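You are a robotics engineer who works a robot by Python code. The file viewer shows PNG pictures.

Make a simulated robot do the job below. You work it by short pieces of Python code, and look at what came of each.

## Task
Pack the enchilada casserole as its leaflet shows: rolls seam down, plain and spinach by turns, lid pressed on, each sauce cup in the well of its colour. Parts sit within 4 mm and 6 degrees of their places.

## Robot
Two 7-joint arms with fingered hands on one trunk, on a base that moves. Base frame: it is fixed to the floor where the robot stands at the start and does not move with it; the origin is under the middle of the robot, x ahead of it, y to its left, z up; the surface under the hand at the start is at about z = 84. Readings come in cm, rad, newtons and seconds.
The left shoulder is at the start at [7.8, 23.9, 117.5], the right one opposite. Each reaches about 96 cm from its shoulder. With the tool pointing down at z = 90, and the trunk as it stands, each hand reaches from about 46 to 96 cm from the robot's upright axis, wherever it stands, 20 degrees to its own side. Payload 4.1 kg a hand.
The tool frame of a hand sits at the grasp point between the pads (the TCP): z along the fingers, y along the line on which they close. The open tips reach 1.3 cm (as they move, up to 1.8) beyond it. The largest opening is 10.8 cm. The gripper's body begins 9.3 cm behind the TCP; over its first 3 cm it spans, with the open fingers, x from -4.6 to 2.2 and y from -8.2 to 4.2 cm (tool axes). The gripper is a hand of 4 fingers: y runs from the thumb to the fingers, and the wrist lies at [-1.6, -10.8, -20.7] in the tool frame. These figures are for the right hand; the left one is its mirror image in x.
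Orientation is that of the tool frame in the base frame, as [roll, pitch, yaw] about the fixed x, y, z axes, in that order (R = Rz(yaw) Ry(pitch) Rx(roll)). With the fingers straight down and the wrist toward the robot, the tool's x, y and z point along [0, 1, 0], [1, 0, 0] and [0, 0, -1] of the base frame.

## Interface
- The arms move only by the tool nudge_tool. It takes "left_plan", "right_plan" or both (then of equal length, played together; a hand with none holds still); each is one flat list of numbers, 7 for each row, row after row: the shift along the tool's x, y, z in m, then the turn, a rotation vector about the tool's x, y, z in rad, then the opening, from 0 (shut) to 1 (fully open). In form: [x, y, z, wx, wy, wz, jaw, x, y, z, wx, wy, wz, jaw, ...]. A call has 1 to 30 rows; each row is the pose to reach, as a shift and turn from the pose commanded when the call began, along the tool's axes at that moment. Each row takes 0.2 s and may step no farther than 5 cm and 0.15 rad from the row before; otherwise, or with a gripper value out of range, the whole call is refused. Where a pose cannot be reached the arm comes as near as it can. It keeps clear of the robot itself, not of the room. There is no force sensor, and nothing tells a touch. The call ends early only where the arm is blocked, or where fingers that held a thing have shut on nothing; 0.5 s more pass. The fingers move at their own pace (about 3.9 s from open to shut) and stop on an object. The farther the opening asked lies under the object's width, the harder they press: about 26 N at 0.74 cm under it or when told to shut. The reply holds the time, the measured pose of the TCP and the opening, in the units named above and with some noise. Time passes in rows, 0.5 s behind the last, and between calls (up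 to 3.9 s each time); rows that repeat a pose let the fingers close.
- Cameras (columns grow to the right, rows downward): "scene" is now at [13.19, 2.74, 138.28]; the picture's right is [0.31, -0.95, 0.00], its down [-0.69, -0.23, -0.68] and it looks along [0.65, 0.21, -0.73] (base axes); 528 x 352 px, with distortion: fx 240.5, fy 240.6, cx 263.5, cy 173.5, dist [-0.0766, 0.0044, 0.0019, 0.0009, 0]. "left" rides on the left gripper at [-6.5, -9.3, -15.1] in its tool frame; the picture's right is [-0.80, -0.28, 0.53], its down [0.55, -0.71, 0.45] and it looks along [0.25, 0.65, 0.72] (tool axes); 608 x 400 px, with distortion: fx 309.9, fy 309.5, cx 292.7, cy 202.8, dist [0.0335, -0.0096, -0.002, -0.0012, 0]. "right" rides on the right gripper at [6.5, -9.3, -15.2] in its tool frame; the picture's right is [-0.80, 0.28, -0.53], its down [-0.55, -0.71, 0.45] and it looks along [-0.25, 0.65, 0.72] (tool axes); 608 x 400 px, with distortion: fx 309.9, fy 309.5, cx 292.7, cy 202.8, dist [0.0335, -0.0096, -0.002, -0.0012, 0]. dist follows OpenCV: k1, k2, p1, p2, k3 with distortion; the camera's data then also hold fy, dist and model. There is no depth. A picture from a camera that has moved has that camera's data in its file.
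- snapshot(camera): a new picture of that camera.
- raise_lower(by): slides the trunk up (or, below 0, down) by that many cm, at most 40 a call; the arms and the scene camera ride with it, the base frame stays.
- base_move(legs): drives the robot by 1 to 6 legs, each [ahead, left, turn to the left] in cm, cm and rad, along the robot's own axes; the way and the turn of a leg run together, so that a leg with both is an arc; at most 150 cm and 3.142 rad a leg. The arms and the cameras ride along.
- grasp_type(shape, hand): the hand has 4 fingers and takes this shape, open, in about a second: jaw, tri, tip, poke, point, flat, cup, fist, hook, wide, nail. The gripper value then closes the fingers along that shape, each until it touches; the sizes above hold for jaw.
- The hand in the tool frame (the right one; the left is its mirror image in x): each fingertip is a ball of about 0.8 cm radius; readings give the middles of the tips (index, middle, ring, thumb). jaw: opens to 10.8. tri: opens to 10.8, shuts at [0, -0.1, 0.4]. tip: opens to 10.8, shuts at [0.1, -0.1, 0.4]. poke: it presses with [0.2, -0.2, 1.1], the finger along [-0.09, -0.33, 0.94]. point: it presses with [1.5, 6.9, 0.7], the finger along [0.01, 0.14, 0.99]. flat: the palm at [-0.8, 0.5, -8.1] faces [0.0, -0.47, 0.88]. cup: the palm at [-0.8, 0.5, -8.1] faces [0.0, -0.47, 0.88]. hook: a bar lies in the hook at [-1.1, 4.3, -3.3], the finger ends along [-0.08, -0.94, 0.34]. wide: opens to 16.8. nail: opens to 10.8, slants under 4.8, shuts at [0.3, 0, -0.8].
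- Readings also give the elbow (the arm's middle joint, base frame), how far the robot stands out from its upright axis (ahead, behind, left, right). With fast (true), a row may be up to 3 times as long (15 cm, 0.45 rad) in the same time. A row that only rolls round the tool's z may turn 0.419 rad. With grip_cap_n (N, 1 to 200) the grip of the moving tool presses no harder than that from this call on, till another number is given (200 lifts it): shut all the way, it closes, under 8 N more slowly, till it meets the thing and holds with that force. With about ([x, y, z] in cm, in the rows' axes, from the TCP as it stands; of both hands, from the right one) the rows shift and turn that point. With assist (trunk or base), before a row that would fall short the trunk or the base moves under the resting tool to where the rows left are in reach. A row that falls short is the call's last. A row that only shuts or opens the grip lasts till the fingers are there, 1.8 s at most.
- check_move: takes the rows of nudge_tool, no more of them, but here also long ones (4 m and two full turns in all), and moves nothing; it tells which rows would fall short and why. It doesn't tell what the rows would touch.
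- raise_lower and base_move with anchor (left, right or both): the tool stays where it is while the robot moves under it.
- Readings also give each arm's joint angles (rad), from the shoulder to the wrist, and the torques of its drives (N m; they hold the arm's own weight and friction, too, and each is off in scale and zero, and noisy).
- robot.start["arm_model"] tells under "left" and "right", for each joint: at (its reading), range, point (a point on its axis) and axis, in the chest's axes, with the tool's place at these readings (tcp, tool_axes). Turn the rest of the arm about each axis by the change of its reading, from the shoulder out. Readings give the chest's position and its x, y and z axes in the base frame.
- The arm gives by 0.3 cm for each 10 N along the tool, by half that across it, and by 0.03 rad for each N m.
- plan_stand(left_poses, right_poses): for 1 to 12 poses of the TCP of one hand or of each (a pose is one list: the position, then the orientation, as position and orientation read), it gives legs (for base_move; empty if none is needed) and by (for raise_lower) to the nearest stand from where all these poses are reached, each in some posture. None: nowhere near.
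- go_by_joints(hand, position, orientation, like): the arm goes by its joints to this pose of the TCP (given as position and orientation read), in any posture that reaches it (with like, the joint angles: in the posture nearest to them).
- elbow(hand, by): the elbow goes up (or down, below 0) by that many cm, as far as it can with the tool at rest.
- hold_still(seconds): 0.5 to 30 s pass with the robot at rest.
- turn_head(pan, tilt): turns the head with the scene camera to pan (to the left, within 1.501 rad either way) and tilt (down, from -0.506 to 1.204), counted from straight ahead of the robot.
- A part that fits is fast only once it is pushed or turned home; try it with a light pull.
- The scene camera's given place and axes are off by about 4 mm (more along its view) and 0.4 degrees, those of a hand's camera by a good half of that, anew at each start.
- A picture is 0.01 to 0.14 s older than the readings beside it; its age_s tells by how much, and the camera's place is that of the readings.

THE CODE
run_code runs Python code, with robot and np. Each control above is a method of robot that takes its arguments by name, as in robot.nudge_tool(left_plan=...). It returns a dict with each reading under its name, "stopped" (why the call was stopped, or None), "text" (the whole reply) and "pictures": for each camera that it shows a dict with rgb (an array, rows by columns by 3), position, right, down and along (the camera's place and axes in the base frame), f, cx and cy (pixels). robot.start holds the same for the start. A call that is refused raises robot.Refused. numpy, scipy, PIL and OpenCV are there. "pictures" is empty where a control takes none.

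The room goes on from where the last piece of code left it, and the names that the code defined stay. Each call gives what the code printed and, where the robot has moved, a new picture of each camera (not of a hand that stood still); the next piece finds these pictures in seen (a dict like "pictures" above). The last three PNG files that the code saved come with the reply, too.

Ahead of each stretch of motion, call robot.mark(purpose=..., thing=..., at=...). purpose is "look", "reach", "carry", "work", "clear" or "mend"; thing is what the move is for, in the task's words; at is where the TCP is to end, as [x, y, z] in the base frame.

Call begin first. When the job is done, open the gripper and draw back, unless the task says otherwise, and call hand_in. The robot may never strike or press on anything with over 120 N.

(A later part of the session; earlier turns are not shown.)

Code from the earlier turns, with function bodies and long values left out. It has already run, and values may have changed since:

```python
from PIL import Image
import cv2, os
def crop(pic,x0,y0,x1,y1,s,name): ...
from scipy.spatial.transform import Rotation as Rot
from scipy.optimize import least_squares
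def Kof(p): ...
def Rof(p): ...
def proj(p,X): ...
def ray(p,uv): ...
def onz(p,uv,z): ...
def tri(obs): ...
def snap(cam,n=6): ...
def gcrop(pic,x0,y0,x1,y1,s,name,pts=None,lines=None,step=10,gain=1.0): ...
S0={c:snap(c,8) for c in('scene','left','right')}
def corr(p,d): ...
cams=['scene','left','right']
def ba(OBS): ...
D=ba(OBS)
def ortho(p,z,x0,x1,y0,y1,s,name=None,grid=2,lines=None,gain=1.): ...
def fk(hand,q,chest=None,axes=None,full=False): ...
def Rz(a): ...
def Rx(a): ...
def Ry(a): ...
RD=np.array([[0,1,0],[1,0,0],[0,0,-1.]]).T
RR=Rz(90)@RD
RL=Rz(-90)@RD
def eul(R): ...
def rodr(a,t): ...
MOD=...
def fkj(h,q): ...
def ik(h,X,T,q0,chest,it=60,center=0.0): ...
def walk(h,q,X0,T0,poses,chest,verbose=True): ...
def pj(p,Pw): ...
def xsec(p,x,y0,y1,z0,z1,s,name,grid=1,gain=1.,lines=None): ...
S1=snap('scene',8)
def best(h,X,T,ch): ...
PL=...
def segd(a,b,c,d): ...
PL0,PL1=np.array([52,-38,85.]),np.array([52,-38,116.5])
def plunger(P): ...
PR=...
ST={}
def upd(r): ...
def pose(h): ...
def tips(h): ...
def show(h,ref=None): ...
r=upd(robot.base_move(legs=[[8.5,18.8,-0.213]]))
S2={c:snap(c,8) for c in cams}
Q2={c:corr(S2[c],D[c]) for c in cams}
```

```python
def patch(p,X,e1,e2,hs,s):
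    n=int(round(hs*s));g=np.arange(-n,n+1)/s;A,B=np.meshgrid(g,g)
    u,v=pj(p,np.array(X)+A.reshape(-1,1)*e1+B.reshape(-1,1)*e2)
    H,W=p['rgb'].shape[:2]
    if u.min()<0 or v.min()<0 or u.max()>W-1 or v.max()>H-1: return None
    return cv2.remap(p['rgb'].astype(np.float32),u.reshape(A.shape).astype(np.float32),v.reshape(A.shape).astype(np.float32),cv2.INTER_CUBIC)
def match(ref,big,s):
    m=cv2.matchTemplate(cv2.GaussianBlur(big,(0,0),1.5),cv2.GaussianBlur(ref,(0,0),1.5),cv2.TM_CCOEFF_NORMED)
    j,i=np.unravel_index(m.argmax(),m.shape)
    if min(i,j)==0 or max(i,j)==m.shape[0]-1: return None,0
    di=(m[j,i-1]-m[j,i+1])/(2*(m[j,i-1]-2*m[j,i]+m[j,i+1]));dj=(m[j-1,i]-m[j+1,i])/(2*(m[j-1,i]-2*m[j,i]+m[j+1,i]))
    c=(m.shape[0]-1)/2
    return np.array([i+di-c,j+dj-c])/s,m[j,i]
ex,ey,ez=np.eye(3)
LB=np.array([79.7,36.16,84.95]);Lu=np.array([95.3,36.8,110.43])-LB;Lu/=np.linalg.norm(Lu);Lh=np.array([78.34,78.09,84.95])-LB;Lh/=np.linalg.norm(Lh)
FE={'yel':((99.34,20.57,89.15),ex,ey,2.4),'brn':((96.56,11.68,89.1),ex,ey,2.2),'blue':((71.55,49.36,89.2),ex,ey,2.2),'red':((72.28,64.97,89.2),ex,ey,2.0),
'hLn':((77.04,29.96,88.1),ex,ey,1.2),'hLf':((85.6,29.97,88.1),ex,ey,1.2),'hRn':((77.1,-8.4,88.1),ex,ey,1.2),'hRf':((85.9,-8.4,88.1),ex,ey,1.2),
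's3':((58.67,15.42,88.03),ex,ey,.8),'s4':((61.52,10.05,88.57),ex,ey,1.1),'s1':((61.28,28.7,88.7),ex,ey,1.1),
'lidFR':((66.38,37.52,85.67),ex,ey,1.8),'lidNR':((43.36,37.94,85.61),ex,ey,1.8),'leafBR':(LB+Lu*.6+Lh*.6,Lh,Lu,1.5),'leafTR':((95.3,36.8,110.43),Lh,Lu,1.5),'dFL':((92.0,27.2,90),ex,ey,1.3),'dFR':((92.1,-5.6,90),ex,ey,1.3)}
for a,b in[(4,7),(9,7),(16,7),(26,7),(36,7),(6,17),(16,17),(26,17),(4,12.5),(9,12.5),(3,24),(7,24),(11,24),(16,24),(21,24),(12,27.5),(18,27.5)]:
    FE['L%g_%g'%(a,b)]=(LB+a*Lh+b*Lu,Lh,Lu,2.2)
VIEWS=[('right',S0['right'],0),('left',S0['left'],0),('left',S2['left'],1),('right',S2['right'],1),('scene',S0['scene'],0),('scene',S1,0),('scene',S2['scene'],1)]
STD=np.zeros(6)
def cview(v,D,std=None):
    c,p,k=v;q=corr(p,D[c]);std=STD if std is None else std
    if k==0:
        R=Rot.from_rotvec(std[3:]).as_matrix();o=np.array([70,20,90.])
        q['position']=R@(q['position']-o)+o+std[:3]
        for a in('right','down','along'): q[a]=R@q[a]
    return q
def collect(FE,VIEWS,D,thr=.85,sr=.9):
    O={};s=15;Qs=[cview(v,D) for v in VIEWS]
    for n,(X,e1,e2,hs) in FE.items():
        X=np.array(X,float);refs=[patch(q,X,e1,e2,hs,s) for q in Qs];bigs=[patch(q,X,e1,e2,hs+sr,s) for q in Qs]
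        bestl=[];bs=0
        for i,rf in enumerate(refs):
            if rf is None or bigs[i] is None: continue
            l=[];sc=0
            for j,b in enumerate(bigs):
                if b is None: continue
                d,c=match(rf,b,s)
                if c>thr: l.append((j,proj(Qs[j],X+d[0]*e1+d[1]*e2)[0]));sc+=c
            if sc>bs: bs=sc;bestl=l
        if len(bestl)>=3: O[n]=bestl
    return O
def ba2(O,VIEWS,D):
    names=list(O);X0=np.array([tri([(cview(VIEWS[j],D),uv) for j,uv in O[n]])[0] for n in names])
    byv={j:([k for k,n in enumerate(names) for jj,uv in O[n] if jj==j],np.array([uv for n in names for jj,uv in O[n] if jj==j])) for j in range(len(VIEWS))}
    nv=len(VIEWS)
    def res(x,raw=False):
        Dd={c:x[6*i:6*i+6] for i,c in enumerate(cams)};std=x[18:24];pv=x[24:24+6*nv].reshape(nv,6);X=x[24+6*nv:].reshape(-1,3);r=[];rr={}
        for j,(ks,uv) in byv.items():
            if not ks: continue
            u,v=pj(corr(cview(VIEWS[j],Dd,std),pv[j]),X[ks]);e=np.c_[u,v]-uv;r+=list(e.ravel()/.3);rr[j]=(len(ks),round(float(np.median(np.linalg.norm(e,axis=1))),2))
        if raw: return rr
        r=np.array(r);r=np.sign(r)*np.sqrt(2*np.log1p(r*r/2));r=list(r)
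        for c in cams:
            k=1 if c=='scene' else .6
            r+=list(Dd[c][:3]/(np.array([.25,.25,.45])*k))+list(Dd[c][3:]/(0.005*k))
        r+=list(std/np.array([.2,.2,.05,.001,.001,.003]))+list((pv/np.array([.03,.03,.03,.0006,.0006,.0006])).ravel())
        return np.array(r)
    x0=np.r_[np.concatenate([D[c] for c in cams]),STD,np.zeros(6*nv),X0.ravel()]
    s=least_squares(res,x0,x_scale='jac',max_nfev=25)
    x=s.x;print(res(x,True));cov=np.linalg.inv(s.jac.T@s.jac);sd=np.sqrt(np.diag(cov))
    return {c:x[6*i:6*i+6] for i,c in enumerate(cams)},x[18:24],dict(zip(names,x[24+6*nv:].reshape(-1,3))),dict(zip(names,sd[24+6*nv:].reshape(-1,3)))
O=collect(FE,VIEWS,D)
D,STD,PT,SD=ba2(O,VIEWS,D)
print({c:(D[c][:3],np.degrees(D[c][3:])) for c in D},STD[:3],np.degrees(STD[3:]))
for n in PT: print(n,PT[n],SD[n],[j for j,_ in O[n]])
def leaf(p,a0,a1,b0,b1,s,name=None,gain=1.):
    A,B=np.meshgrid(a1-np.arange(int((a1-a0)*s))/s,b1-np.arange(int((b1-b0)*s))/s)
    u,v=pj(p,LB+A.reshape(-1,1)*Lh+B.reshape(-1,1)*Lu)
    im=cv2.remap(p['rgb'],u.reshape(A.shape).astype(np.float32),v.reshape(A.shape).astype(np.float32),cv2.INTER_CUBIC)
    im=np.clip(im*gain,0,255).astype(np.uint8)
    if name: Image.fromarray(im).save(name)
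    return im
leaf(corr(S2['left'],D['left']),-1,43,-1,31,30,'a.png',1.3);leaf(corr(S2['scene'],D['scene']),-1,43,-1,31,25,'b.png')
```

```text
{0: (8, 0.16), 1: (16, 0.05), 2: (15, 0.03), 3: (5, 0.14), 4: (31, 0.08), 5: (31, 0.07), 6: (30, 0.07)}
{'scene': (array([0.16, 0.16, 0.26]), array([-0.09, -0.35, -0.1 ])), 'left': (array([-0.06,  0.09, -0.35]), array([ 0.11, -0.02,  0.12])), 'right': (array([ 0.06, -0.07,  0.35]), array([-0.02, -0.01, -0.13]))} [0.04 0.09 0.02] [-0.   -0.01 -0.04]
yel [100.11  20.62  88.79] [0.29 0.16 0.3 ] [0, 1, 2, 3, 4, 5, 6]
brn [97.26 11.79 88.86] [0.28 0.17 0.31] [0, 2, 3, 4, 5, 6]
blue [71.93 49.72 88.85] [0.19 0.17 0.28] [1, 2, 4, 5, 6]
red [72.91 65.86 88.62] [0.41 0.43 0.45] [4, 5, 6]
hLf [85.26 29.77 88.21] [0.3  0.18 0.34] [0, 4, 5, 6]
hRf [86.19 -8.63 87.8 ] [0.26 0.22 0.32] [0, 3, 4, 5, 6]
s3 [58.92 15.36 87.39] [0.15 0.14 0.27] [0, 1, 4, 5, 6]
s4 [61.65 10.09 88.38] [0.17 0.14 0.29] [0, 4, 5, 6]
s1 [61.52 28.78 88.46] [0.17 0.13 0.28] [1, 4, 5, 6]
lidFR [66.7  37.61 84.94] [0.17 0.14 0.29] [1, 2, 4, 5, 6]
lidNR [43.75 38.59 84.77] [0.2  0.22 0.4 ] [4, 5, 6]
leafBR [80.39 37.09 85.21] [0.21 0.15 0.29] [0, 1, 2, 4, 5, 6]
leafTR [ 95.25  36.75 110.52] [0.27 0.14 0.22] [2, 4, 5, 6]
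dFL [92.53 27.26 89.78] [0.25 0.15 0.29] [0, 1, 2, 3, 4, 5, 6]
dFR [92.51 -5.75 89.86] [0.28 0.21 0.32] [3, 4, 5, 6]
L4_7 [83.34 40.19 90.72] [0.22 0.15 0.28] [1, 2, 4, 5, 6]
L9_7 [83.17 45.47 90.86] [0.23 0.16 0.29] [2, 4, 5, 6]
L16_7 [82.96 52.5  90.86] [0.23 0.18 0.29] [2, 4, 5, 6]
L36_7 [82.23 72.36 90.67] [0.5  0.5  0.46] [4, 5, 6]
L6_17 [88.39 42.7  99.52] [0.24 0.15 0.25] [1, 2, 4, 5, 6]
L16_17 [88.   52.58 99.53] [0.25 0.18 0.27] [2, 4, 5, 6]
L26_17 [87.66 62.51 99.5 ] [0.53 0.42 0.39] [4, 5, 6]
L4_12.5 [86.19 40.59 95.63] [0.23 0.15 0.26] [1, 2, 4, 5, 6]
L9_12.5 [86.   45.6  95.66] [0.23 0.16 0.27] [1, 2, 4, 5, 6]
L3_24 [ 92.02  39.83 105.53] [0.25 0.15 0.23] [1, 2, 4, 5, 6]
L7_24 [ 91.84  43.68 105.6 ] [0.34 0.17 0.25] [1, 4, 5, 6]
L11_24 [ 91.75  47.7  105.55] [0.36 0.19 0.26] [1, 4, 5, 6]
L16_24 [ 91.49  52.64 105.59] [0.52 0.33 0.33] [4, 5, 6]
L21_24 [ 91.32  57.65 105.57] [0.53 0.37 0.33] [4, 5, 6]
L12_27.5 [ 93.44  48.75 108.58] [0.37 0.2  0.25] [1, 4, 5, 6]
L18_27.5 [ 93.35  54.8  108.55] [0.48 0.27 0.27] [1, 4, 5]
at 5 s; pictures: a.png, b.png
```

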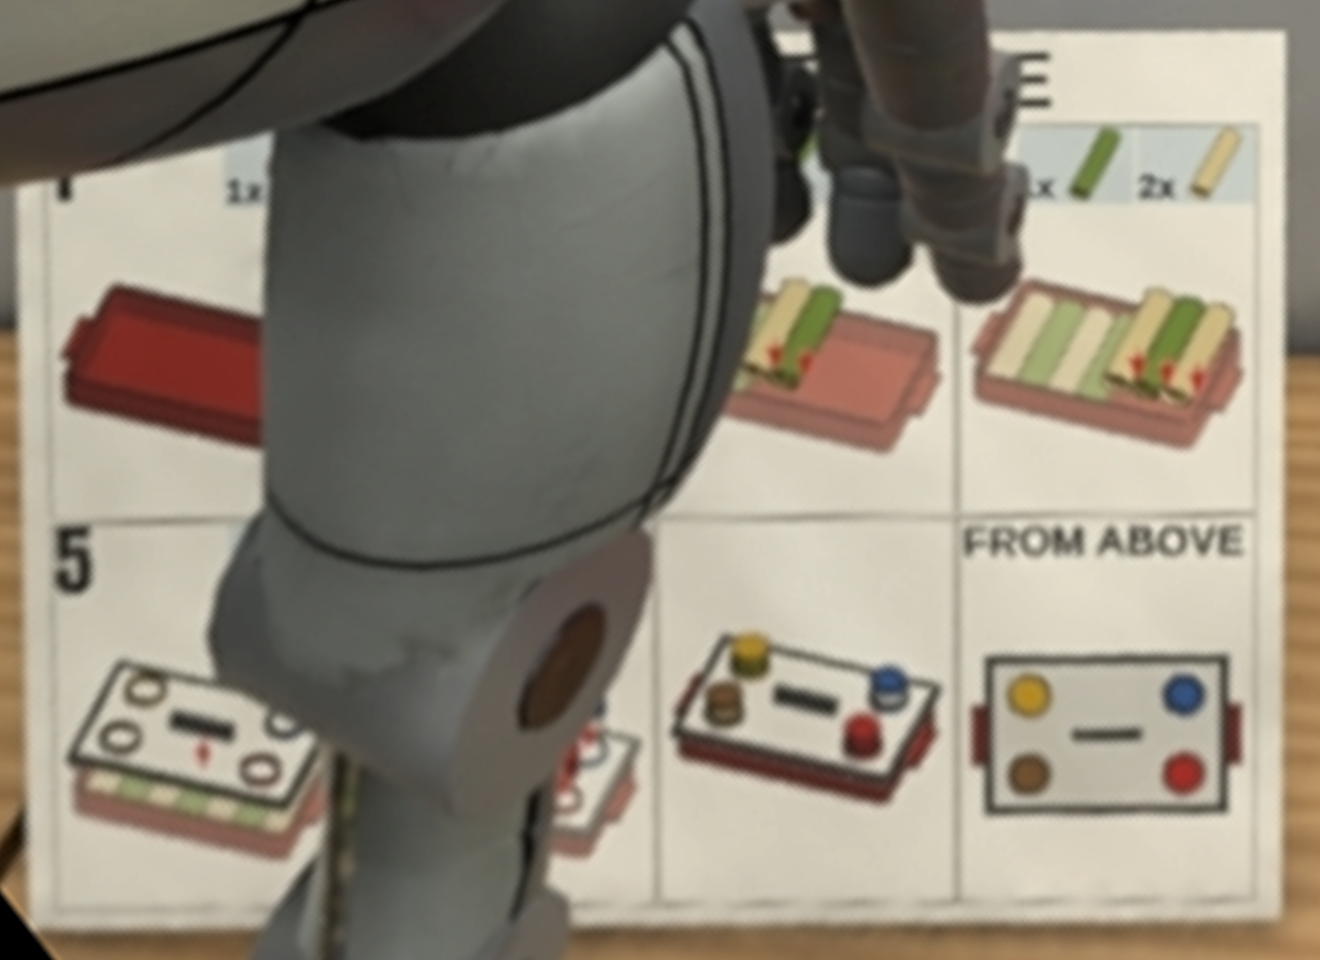

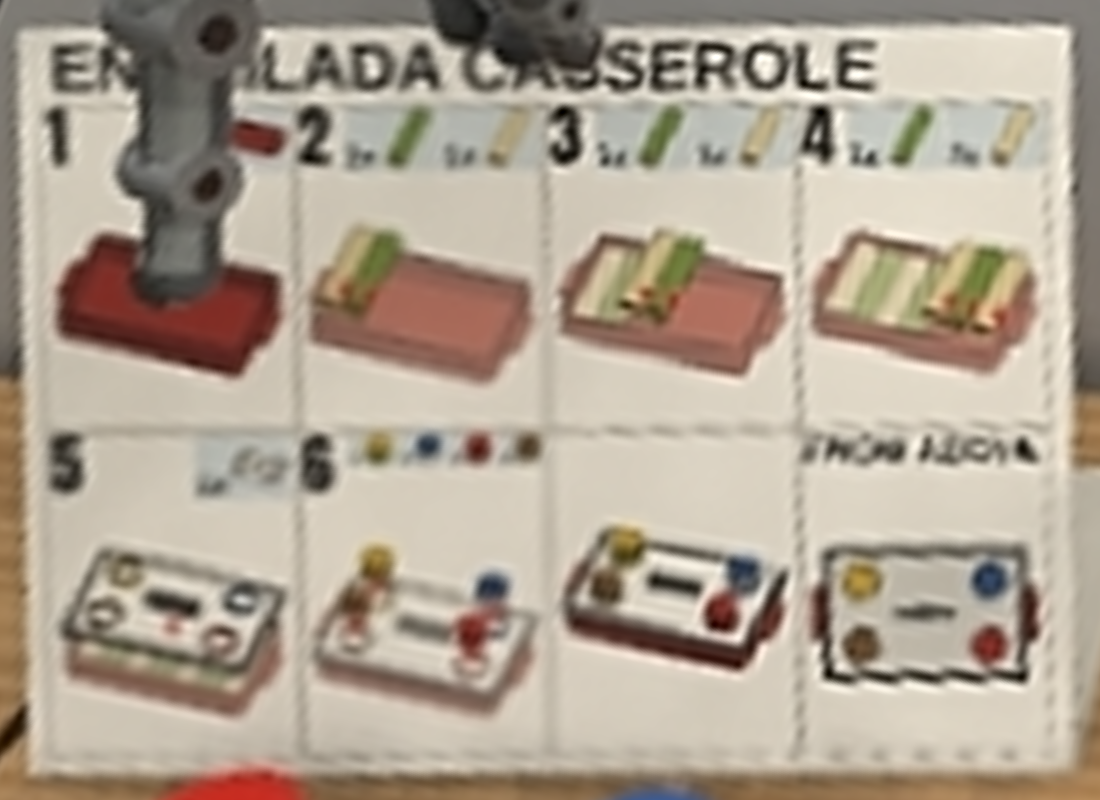

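```python
def chestf(): return np.array(ST['chest position']),Rot.from_matrix(np.array(ST['chest axes']).T).as_matrix()
def ikw(h,X,T,q0,center=.3,it=70):
    c,H=chestf();q,e,mg,P=ik(h,H.T@(np.array(X)-c)+c,H.T@T,q0,c,it=it,center=center);return q,e,mg,(P-c)@H.T+c
def fkw(h,q):
    c,H=chestf();X,T,J,P=fkj(h,q);return H@(X+[.5,.35,-.35])+c,H@T,P@H.T+c
def path(wps,v=3.5,w=.12,acc=1.0,blend=3.,vend=None):
    """wps: list of (X,T,gap[,blend,vmax]) starting with the present pose; gives smooth samples"""
    Xs=[np.array(a[0],float) for a in wps];T0=wps[0][1]
    V=np.array([np.r_[Xs[i],Rot.from_matrix(a[1]@T0.T).as_rotvec()*v/w,a[2]] for i,a in enumerate(wps)])
    dist=lambda a,b:max(np.linalg.norm((a-b)[:3]),np.linalg.norm((a-b)[3:6]),1e-6)
    vm=[(a[4] if len(a)>4 else v) for a in wps]
    pts=[V[0]];lim=[vm[1]];cur=V[0]
    for i in range(1,len(V)):
        if i<len(V)-1:
            b=wps[i][3] if len(wps[i])>3 else blend
            d0,d1=dist(V[i-1],V[i]),dist(V[i],V[i+1])
            A=V[i]+(V[i-1]-V[i])*min(b/d0,.5);B=V[i]+(V[i+1]-V[i])*min(b/d1,.5)
        else: A=V[i]
        for s in np.linspace(0,1,80)[1:]: pts.append(cur+(A-cur)*s);lim.append(vm[i])
        if i<len(V)-1:
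            for s in np.linspace(0,1,40)[1:]: pts.append((1-s)**2*A+2*s*(1-s)*V[i]+s*s*B);lim.append(min(vm[i]*(1-s)+vm[i+1]*s,max(.25,.9*b)))
            cur=B
    pts=np.array(pts);ds=np.array([dist(a,b) for a,b in zip(pts[:-1],pts[1:])]);lim=np.array(lim,float)
    dg=np.abs(np.diff(pts[:,6]));lim[1:]=np.minimum(lim[1:],.52*ds/np.maximum(dg,1e-12))
    lim[0]=min(lim[1],.2);lim[-1]=min(lim[-1],.15)
    for i in range(1,len(lim)): lim[i]=min(lim[i],np.sqrt(lim[i-1]**2+2*acc*ds[i-1]))
    for i in range(len(lim)-2,-1,-1): lim[i]=min(lim[i],np.sqrt(lim[i+1]**2+2*acc*ds[i]))
    t=np.r_[0,np.cumsum(ds/((lim[1:]+lim[:-1])/2))];n=max(1,int(np.ceil(t[-1])))
    ts=np.linspace(0,t[-1],n+1)[1:]
    S=np.array([np.interp(ts,t,pts[:,k]) for k in range(7)]).T
    return [(s[:3],Rot.from_rotvec(s[3:6]*w/v).as_matrix()@T0,s[6]) for s in S]
GAP={'left':10.8,'right':10.8};CMD={h:pose(h) for h in GAP}
def rows(S,X0,T0):
    return [float(a) for X,T,g in S for a in np.r_[T0.T@(X-X0)/100,Rot.from_matrix(T0.T@T).as_rotvec(),np.clip(g/10.8,0,1)]]
def go(left=None,right=None,check=False,sync=False,kw={},**pk):
    pl={}
    for h,w in(('left',left),('right',right)):
        if w is None: continue
        if sync and not check: CMD[h]=pose(h)
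        pl[h]=path([(CMD[h][0],CMD[h][1],GAP[h])]+list(w),**pk)
    return play(pl,check,kw)
def play(pl,check=False,kw={}):
    n=max(len(s) for s in pl.values())
    for h in pl: pl[h]=pl[h]+[pl[h][-1]]*(n-len(pl[h]))
    if check:
        idx=np.unique(np.linspace(0,n-1,min(n,30)).round().astype(int))
        r=robot.check_move(**{h+'_plan':rows([pl[h][i] for i in idx],*CMD[h]) for h in pl});print('rows',n,r['text'][:700]);return r
    k=int(np.ceil(n/30));print('rows',n)
    for ch in np.array_split(np.arange(n),k):
        r=upd(robot.nudge_tool(**{h+'_plan':rows([pl[h][i] for i in ch],*CMD[h]) for h in pl},**kw))
        for h in pl: X,T,g=pl[h][ch[-1]];CMD[h]=(X,T);GAP[h]=g
        ex_=[l for l in r['text'].split('\n') if not any(l.startswith(a) for a in('left_','right_','time_s','trunk travel','robot x','stands','chest','head pan'))]
        if ex_: print(ex_)
        if r['stopped'] or any(np.linalg.norm(pose(h)[0]-CMD[h][0])>2.5 for h in pl): print('OFF');break
    return r
XW,TW=np.array([70,-14,118.]),Rz(45)@RD
qW,e,mg,P=ikw('right',XW,TW,[1.0,.8,-.8,1.7,1.5,-1.4,0.2]);print(qW,e,mg,P[3],plunger(P))
q0=np.array(ST['right_joint angles'])
for s in np.linspace(0,1,9):
    X,T,P=fkw('right',q0+(qW-q0)*s);print(X,P[3],round(plunger(P)))
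print(fkw('left',ST['left_joint angles'])[0],pose('left')[0])
go(left=[((55,29.4,95),RL,5.6)],check=True,v=4,w=.13)
```

```text
[ 1.25  1.17 -0.89  1.93  1.67 -1.15  0.04] 3.1628166890626604e-06 0.587618998178304 [ 34.03 -40.   131.3 ] 19.73619100227901
[ 69.88   8.66 124.26] [ 49.47 -21.74 136.79] 26
[ 62.94  17.14 126.67] [ 48.27 -24.6  135.77] 24
[ 57.87  21.87 136.64] [ 46.83 -27.32 134.8 ] 22
[ 59.44  20.29 149.4 ] [ 45.16 -29.89 133.91] 20
[ 67.9   12.78 157.49] [ 43.27 -32.3  133.11] 20
[ 78.49   2.44 155.68] [ 41.18 -34.53 132.43] 20
[ 84.49  -6.76 144.4 ] [ 38.93 -36.56 131.9 ] 20
[ 81.52 -12.22 129.4 ] [ 36.54 -38.39 131.51] 20
[ 70. -14. 118.] [ 34.03 -40.   131.3 ] 20
[ 68.15  47.1  120.94] [ 67.98  47.01 121.09]
rows 15 left hand would fall short: row 7, 8, 9, 10, 11, 12 (row 7: joint 4 at its end (1 is at the shoulder); short by 3.2 cm and 0.122 rad; another posture of the arm reaches the last pose; with assist the robot looks for a place from which the rows are in reach)
left fingertips at the last pose, as now bent (base frame): [[53.9, 23.2, 94.7], [55.8, 23.1, 94.7], [57.6, 23.1, 95.1], [55.5, 35.4, 94.9]]
at 5 s; pictures: scene
```

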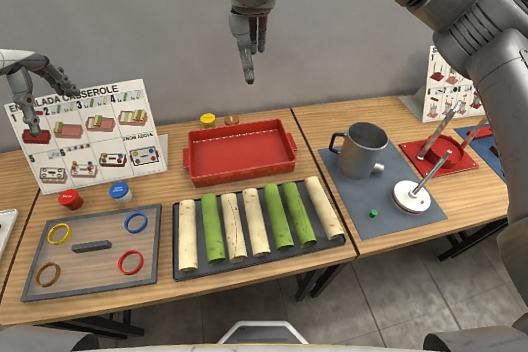

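```python
X0=pose('right')[0];res=[]
for XW in([70,-14,118.],[66,-12,116.],[62,-10,112.],[66,-12,112.]):
  XW=np.array(XW)
  for yaw in(45,70,90):
    for tl in(0,20,40):
      TW=Rx(tl)@Rz(yaw)@RD
      for seed in([1.3,1.0,-1.3,1.9,1.3,-.6,0.2],[1.7,1.0,-1.8,1.9,1.0,-.3,0.5]):
        qW,e,mg,P=ikw('right',XW,TW,seed,center=0,it=60)
        if e>.1: continue
        dv=0;pm=99;zl=999
        for s in np.linspace(0,1,11):
            X,T,P=fkw('right',q0+(qW-q0)*s);dv=max(dv,segd(X,X,X0,XW));pm=min(pm,plunger(P));zl=min(zl,X[2])
        res.append((round(dv,1),XW,yaw,tl,qW,round(mg,2),round(pm),round(zl),P[3]))
res.sort(key=lambda a:a[0])
for a in res[:16]: print(*a)
go(left=[((69,33,106),Rz(-55)@RD,8,12),((55,29.4,92.5),RL,5.6)],check=True,v=4,w=.13)
```

```text
10.4 [ 66. -12. 112.] 90 0 [ 2.08  0.98 -2.55  1.6   0.07  0.92  1.17] 0.02 25 112 [ 38.46 -29.74 149.85]
11.5 [ 70. -14. 118.] 70 20 [ 2.04  1.07 -2.55  1.53  0.44  1.    1.22] 0.02 23 116 [ 36.42 -32.6  148.54]
11.9 [ 70. -14. 118.] 90 20 [ 1.99  0.97 -2.55  1.34  0.39  1.29  0.99] 0.02 24 114 [ 39.59 -30.68 147.04]
11.9 [ 66. -12. 116.] 90 20 [ 2.02  1.05 -2.55  1.56  0.36  1.14  0.95] 0.02 22 114 [ 37.17 -32.27 148.09]
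12.0 [ 66. -12. 116.] 70 20 [ 2.07  1.14 -2.55  1.72  0.42  0.87  1.17] 0.02 21 116 [ 34.03 -34.16 148.94]
12.0 [ 62. -10. 112.] 90 20 [ 2.    1.1  -2.55  1.75  0.34  0.98  0.88] 0.02 18 112 [ 35.83 -33.77 147.47]
12.5 [ 66. -12. 112.] 90 20 [ 1.96  1.03 -2.55  1.57  0.38  1.1   0.88] 0.02 19 112 [ 38.4  -32.38 146.2 ]
12.8 [ 62. -10. 112.] 70 20 [ 2.03  1.19 -2.55  1.91  0.44  0.71  1.05] 0.02 17 112 [ 32.79 -35.6  147.93]
13.0 [ 66. -12. 112.] 70 20 [ 2.    1.12 -2.55  1.74  0.47  0.83  1.07] 0.02 18 112 [ 35.44 -34.23 147.2 ]
14.1 [ 70. -14. 118.] 45 40 [ 1.99  1.16 -2.55  1.71  0.82  0.88  1.3 ] 0.02 16 117 [ 34.05 -35.38 146.92]
14.5 [ 70. -14. 118.] 70 40 [ 1.9   1.06 -2.55  1.49  0.74  1.24  1.04] 0.02 17 115 [ 37.86 -33.71 144.68]
14.5 [ 70. -14. 118.] 90 40 [ 1.85  0.96 -2.55  1.3   0.67  1.51  0.83] 0.02 18 114 [ 40.87 -31.86 142.77]
14.6 [ 62. -10. 112.] 90 40 [ 1.86  1.09 -2.55  1.7   0.6   1.25  0.64] 0.02 12 112 [ 37.22 -34.89 143.36]
14.8 [ 66. -12. 116.] 90 40 [ 1.88  1.04 -2.55  1.52  0.62  1.38  0.75] 0.02 16 114 [ 38.52 -33.49 144.01]
15.1 [ 66. -12. 116.] 70 40 [ 1.92  1.13 -2.55  1.69  0.72  1.13  0.95] 0.02 14 116 [ 35.51 -35.26 145.25]
15.1 [ 66. -12. 112.] 90 40 [ 1.81  1.01 -2.55  1.5   0.64  1.37  0.69] 0.02 13 112 [ 39.77 -33.39 141.8 ]
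rows 15 every row is in reach
left fingertips at the last pose, as now bent (base frame): [[53.9, 23.2, 92.2], [55.8, 23.1, 92.2], [57.6, 23.1, 92.6], [55.5, 35.4, 92.4]]
at 5 s; pictures: scene
```

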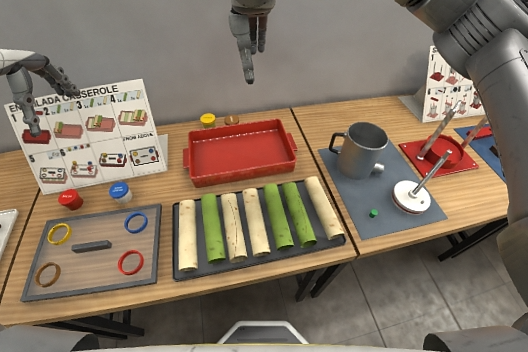

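```python
def ik3(h,X,T,q0,q3):
    m=MOD[h]
    def res(q):
        x,t,P=fkw(h,q);return np.r_[x-X,Rot.from_matrix(T@t.T).as_rotvec()*30,(q[2]-q3)*30]
    s=least_squares(res,np.clip(q0,m['rg'][:,0]+.02,m['rg'][:,1]-.02),bounds=(m['rg'][:,0],m['rg'][:,1]));return s.x,np.linalg.norm(s.fun)
for XW,TW in((np.array([70,-14,117.]),Rz(60)@RD),(np.array([70,-14,117.]),Rz(75)@RD)):
    q=np.array([2.04,1.07,-2.55,1.53,0.2,.7,1.4])
    for q3 in np.arange(-2.5,-.9,.2):
        q,e=ik3('right',XW,TW,q,q3);dv=0;pm=99
        for s in np.linspace(0,1,11):
            X,T,P=fkw('right',q0+(q-q0)*s);dv=max(dv,segd(X,X,X0,XW));pm=min(pm,plunger(P))
        print(q,round(e,2),'dev',round(dv,1),round(pm),P[3])
```

```text
[ 2.14  1.08 -2.5   1.61 -0.    0.69  1.68] 0.0 dev 8.0 26 [ 35.19 -31.5  151.37]
[ 2.03  1.14 -2.3   1.56 -0.23  0.73  1.85] 0.0 dev 5.6 26 [ 34.87 -33.8  148.57]
[ 1.91  1.17 -2.1   1.53 -0.42  0.79  1.99] 0.0 dev 4.1 26 [ 34.74 -35.48 145.88]
[ 1.79  1.2  -1.9   1.5  -0.58  0.85  2.11] 0.0 dev 3.7 24 [ 34.76 -36.75 143.22]
[ 1.67  1.2  -1.7   1.48 -0.73  0.92  2.2 ] 0.0 dev 4.1 23 [ 34.89 -37.68 140.57]
[ 1.55  1.19 -1.5   1.46 -0.85  1.    2.28] 0.0 dev 4.7 21 [ 35.13 -38.32 137.85]
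[ 1.44  1.17 -1.3   1.44 -0.98  1.08  2.34] 0.0 dev 5.3 20 [ 35.5  -38.68 135.01]
[ 1.33  1.13 -1.1   1.42 -1.1   1.17  2.39] 0.0 dev 5.9 17 [ 36.02 -38.71 132.02]
[ 2.11  1.02 -2.5   1.5   0.05  0.91  1.44] 0.0 dev 8.8 26 [ 37.23 -30.34 150.6 ]
[ 2.    1.08 -2.3   1.46 -0.15  0.93  1.58] 0.0 dev 6.5 26 [ 36.86 -32.67 147.89]
[ 1.89  1.12 -2.1   1.42 -0.32  0.98  1.71] 0.0 dev 4.8 26 [ 36.71 -34.39 145.2 ]
[ 1.77  1.14 -1.9   1.4  -0.48  1.03  1.81] 0.0 dev 3.9 24 [ 36.71 -35.66 142.53]
[ 1.66  1.14 -1.7   1.37 -0.62  1.09  1.9 ] 0.0 dev 3.8 22 [ 36.83 -36.58 139.84]
[ 1.55  1.13 -1.5   1.35 -0.75  1.16  1.98] 0.0 dev 4.1 21 [ 37.09 -37.17 137.09]
[ 1.44  1.1  -1.3   1.33 -0.88  1.24  2.04] 0.0 dev 4.7 18 [ 37.47 -37.43 134.26]
[ 1.33  1.06 -1.1   1.31 -1.    1.32  2.1 ] 0.0 dev 5.2 16 [ 37.99 -37.35 131.32]
at 5 s; pictures: none, as the robot has not moved
```

```python
for n,XW,TW in(('r3',(52,17,87),RR),('r6',(52,-1.75,87),RR),('ho',(57,15,105),Rx(90)@RR),('brn',(96.5,11.7,88),Ry(-25)@Rz(80)@RD)):
    q=np.array([1.7,0.8,-2.3,1.8,-0.3,.7,1.6]);print(n)
    for q3 in np.arange(-2.5,-.9,.25):
        q,e=ik3('right',np.array(XW),TW,q,q3);X,T,P=fkw('right',q)
        print(q,round(e,2),round(plunger(P)),P[3])
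```

```text
r3
[ 1.93  0.18 -2.48  1.82 -1.33 -0.36  3.  ] 2.83 39 [ 52.13  -4.98 139.07]
[ 1.76  0.36 -2.25  1.8  -1.49 -0.06  3.  ] 2.02 31 [ 52.36 -12.65 135.3 ]
[ 1.51  0.51 -2.    1.75 -1.22  0.24  2.5 ] 0.0 21 [ 50.56 -20.58 127.89]
[ 1.33  0.56 -1.75  1.74 -1.49  0.47  2.63] 0.0 16 [ 48.55 -23.61 122.45]
[ 1.14  0.57 -1.5   1.74 -1.64  0.7   2.63] 0.0 14 [ 45.74 -25.36 116.28]
[ 0.94  0.54 -1.25  1.75 -1.77  0.93  2.59] 0.0 16 [ 42.29 -25.41 109.87]
[ 0.74  0.45 -1.    1.75 -1.9   1.16  2.51] 0.0 20 [ 38.26 -23.45 103.51]
r6
[ 1.8   0.7  -2.5   2.19  1.7   0.19 -0.5 ] 0.0 21 [ 47.28 -24.7  139.8 ]
[ 1.6   0.9  -2.25  2.19  1.37 -0.09 -0.3 ] 0.0 16 [ 43.16 -32.17 134.69]
[ 1.43  0.98 -2.    2.2   1.46 -0.3  -0.43] 0.0 14 [ 40.27 -35.5  130.52]
[ 1.23  1.03 -1.75  2.2   1.45 -0.49 -0.48] 0.0 13 [ 37.39 -37.68 125.91]
[ 1.04  1.04 -1.5   2.2   1.43 -0.68 -0.52] 0.0 14 [ 34.62 -38.74 121.11]
[ 0.84  1.   -1.25  2.2   1.41 -0.86 -0.55] 0.0 15 [ 31.87 -38.72 115.95]
[ 0.65  0.91 -1.    2.19  1.37 -1.07 -0.59] 0.0 17 [ 29.07 -37.36 110.2 ]
ho
[ 1.52  0.4  -2.5   1.75  1.24  1.83 -0.09] 0.0 22 [ 51.4  -17.72 126.13]
[ 1.36  0.55 -2.25  1.75  1.08  1.6   0.01] 0.0 16 [ 48.4  -23.8  122.21]
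[ 1.18  0.64 -2.    1.73  0.92  1.41  0.13] 0.0 13 [ 44.77 -27.64 117.5 ]
[ 1.    0.67 -1.75  1.71  0.73  1.25  0.28] 0.0 14 [ 40.88 -29.48 112.43]
[ 0.81  0.65 -1.5   1.67  0.51  1.14  0.46] 0.0 17 [ 36.91 -29.48 107.21]
[ 0.63  0.58 -1.25  1.61  0.25  1.08  0.69] 0.0 20 [ 33.04 -27.61 102.08]
[ 0.48  0.46 -1.    1.54 -0.05  1.09  0.93] 0.0 24 [ 29.6  -23.88  97.5 ]
brn
[ 1.38  0.03 -2.5   0.32  0.63  0.62  0.96] 3.18 32 [ 51.05  -5.71 117.11]
[ 1.34  0.04 -2.25  0.25  0.3   0.64  1.05] 3.41 32 [ 50.63  -5.74 115.92]
[ 1.3   0.03 -2.    0.18 -0.01  0.67  1.11] 3.59 33 [ 50.26  -5.1  115.02]
[ 1.28  0.01 -1.75  0.12 -0.29  0.7   1.13] 3.72 33 [ 50.06  -4.17 114.67]
[ 1.26 -0.01 -1.5   0.07 -0.55  0.73  1.14] 3.79 34 [ 50.03  -3.25 114.81]
[ 1.26 -0.03 -1.25  0.03 -0.79  0.75  1.13] 3.82 34 [ 50.16  -2.58 115.33]
[ 1.26 -0.03 -1.    0.03 -1.05  0.75  1.13] 3.84 34 [ 50.4   -2.73 115.9 ]
at 5 s; pictures: none, as the robot has not moved
```

```python
for XW,TW in((np.array([55,0,100.]),RR),(np.array([58,2,103.]),Rz(65)@RD),(np.array([60,0,105.]),Rz(45)@RD)):
    q=np.array([1.0,1.0,-1.3,2.2,1.4,-.8,0]);print(XW)
    for q3 in np.arange(-1.3,-2.4,-.2):
        q,e=ik3('right',XW,TW,q,q3);dv=0;pm=99;zl=999;ym=-99
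        for s in np.linspace(0,1,15):
            X,T,P=fkw('right',q0+(q-q0)*s);dv=max(dv,segd(X,X,X0,XW));pm=min(pm,plunger(P));zl=min(zl,X[2]);ym=max(ym,X[1])
        print(q,round(e,2),'dev',round(dv,1),round(pm),round(zl),round(ym),P[3])
```

```text
[ 55.   0. 100.]
[ 1.21  1.08 -1.3   2.27  1.7  -0.84 -0.46] 0.0 dev 27.8 15 100 24 [ 36.36 -38.53 127.43]
[ 1.38  1.1  -1.5   2.27  1.75 -0.71 -0.49] 0.0 dev 27.9 17 100 24 [ 37.33 -37.8  131.87]
[ 1.55  1.09 -1.7   2.26  1.83 -0.57 -0.53] 0.0 dev 28.5 19 100 25 [ 38.39 -36.38 136.17]
[ 1.72  1.04 -1.9   2.25  1.96 -0.43 -0.63] 0.0 dev 29.6 22 100 26 [ 39.61 -34.04 140.58]
[ 1.91  0.95 -2.1   2.21  2.32 -0.3  -0.91] 0.0 dev 31.9 25 100 28 [ 41.28 -29.83 145.58]
[ 2.06  0.82 -2.26  2.15  2.86 -0.24 -1.38] 1.68 dev 34.5 26 100 31 [ 42.73 -24.5  149.73]
[ 58.   2. 103.]
[ 1.22  1.06 -1.3   2.34  1.26 -0.83  0.25] 0.0 dev 26.9 16 103 24 [ 36.87 -38.16 127.22]
[ 1.37  1.09 -1.5   2.34  1.24 -0.69  0.3 ] 0.0 dev 26.4 18 103 25 [ 37.48 -37.71 131.63]
[ 1.53  1.09 -1.7   2.34  1.21 -0.55  0.37] 0.0 dev 26.1 20 103 25 [ 38.11 -36.69 135.7 ]
[ 1.68  1.07 -1.9   2.33  1.14 -0.42  0.47] 0.0 dev 25.8 22 103 25 [ 38.77 -35.15 139.51]
[ 1.82  1.04 -2.1   2.32  0.99 -0.27  0.63] 0.0 dev 24.8 24 103 25 [ 39.46 -33.14 143.01]
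[ 1.93  0.98 -2.3   2.27  0.62 -0.12  1.  ] 0.0 dev 21.5 25 103 22 [ 40.17 -30.88 145.84]
[ 60.   0. 105.]
[ 1.22  1.09 -1.3   2.37  1.02 -0.92  0.69] 0.0 dev 25.6 17 105 24 [ 35.98 -38.81 127.83]
[ 1.37  1.13 -1.5   2.37  0.98 -0.79  0.78] 0.0 dev 24.8 18 105 24 [ 36.38 -38.46 132.12]
[ 1.53  1.13 -1.7   2.37  0.92 -0.67  0.87] 0.0 dev 24.1 20 105 24 [ 36.82 -37.59 136.05]
[ 1.68  1.12 -1.9   2.36  0.83 -0.55  0.99] 0.0 dev 23.4 22 105 24 [ 37.31 -36.25 139.75]
[ 1.82  1.09 -2.1   2.33  0.69 -0.43  1.16] 0.0 dev 22.4 24 105 24 [ 37.86 -34.41 143.29]
[ 1.96  1.03 -2.3   2.29  0.44 -0.3   1.44] 0.0 dev 20.2 26 105 22 [ 38.52 -31.99 146.66]
at 5 s; pictures: none, as the robot has not moved
```

```python
XW,TW=np.array([60,1,104.]),Rz(62)@RD
q=np.array([1.93,0.98,-2.3,2.27,0.4,-0.05,1.2])
for q3 in(-2.2,-2.25,-2.3,-2.35):
    q,e=ik3('right',XW,TW,q,q3);dv=0;pm=99
    for s in np.linspace(0,1,15):
        X,T,P=fkw('right',q0+(q-q0)*s);dv=max(dv,segd(X,X,X0,XW));pm=min(pm,plunger(P))
    print(q,e,dv,pm)
    if dv<18.5 and e<.1: break
robot.mark(purpose='reach',thing='seam-up plain roll',at=list(map(float,XW)))
try:
    r=upd(robot.go_by_joints(hand='right',position=list(map(float,XW)),orientation=eul(TW),like=list(map(float,q))))
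    show('right');CMD['right']=pose('right')
except robot.Refused as e: print('refused',e)
```

```text
[ 1.91  1.01 -2.2   2.27  0.97 -0.19  0.71] 1.4098398214105042e-10 24.278663206527938 25.02107091753894
[ 1.94  1.   -2.25  2.26  0.89 -0.15  0.8 ] 2.1698504918661076e-12 23.669315034421185 25.304467949569283
[ 1.96  0.98 -2.3   2.24  0.76 -0.11  0.92] 5.926394363553184e-11 22.64947481393903 25.509630938072878
[ 1.98  0.97 -2.35  2.21  0.57 -0.06  1.1 ] 3.7138866623713596e-14 20.796135472285727 25.58497260905251
right t 9.2 X [ 59.96   1.08 104.17] rot [ -0.01   0.12 -28.22] gap 10.8 
  q [1.969, 0.958, -2.337, 2.199, 0.593, -0.066, 1.086] elbow [40.02, -30.02, 147.16] 
  tau [16.98, 5.27, 6.57, 0.25, -0.24, 0.17, -0.4] chest [10.82, 17.89, 127.97] 
  tips [[0.84, 6.02, 0.39], [-1.06, 6.21, 0.42], [-2.84, 6.18, -0.04], [-0.69, -6.07, 0.19]]
at 9 s; pictures: scene, right
```

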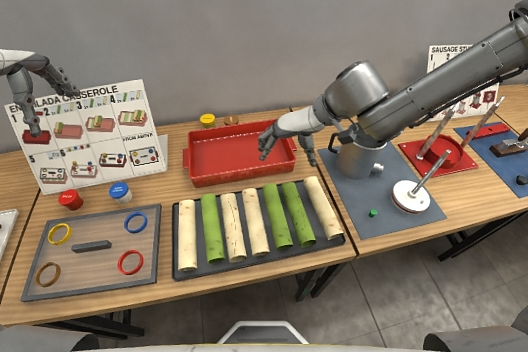

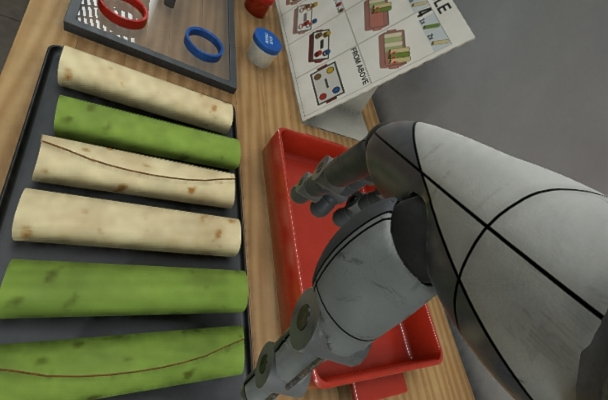

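```python
S3r=snap('right',6)
robot.mark(purpose='reach',thing='first plain roll',at=[54.1,29.4,87.0])
r=go(left=[((69,33,106),Rz(-55)@RD,8,12),((54.1,29.4,92.0),Rz(-.9)@RL,5.4)],v=4,w=.13,sync=True)
show('left')
S3={c:snap(c,6) for c in cams}
```

```text
rows 15
["left joints allow a turn about the tool's z of: [3.491, -0.175]"]
left t 13.2 X [53.93 29.32 92.22] rot [-0.09 -0.11 -0.8 ] gap 5.37 
  q [0.19, 1.028, -0.501, 2.475, 1.208, -1.196, -0.311] elbow [37.23, 69.07, 107.9] 
  tau [8.4, 11.72, 7.89, 4.56, -0.58, 0.8, 0.17] chest [10.95, 17.9, 127.87] 
  tips [[-0.79, 3.43, 0.49], [1.0, 3.35, 0.43], [2.7, 3.52, -0.07], [0.36, -3.46, 0.25]]
at 13 s; pictures: scene, left
```

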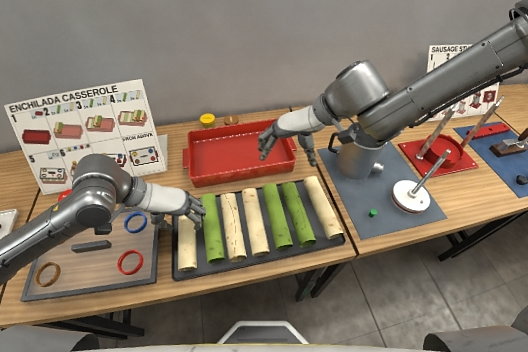

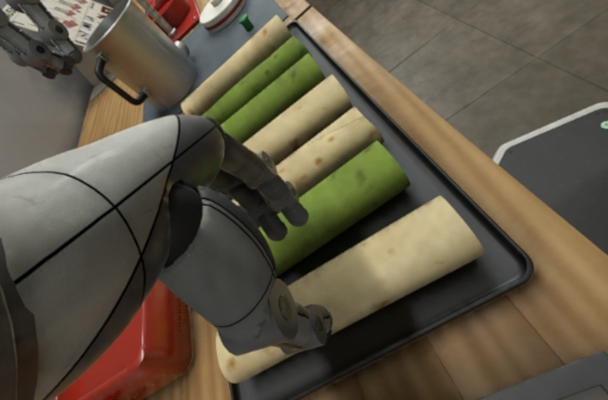

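```python
def balls(p,pts,r=.8):
    L=[]
    for X in pts:
        d=X-p['position'];d/=np.linalg.norm(d);a=np.cross(d,ez);a/=np.linalg.norm(a);b=np.cross(d,a)
        t=np.linspace(0,2*np.pi,30)[:,None];L.append(proj(p,X+r*(np.cos(t)*a+np.sin(t)*b)))
    return L
Q3={c:corr(S3[c],D[c]) for c in cams}
gcrop(Q3['scene'],130,165,230,280,9,'a.png',lines=balls(Q3['scene'],tips('left')),gain=1.3)
gcrop(Q3['right'],20,0,340,260,4,'b.png',lines=balls(Q3['right'],np.r_[tips('left'),tips('right')]),step=20,gain=1.3)
gcrop(Q3['left'],200,110,500,400,4,'c.png',lines=balls(Q3['left'],tips('left')),step=20,gain=1.4)
print(tips('left'))
```

```text
[[53.09 25.9  91.73]
 [54.88 25.96 91.8 ]
 [56.58 25.76 92.3 ]
 [54.34 32.77 91.97]]
at 13 s; pictures: a.png, b.png, c.png
```

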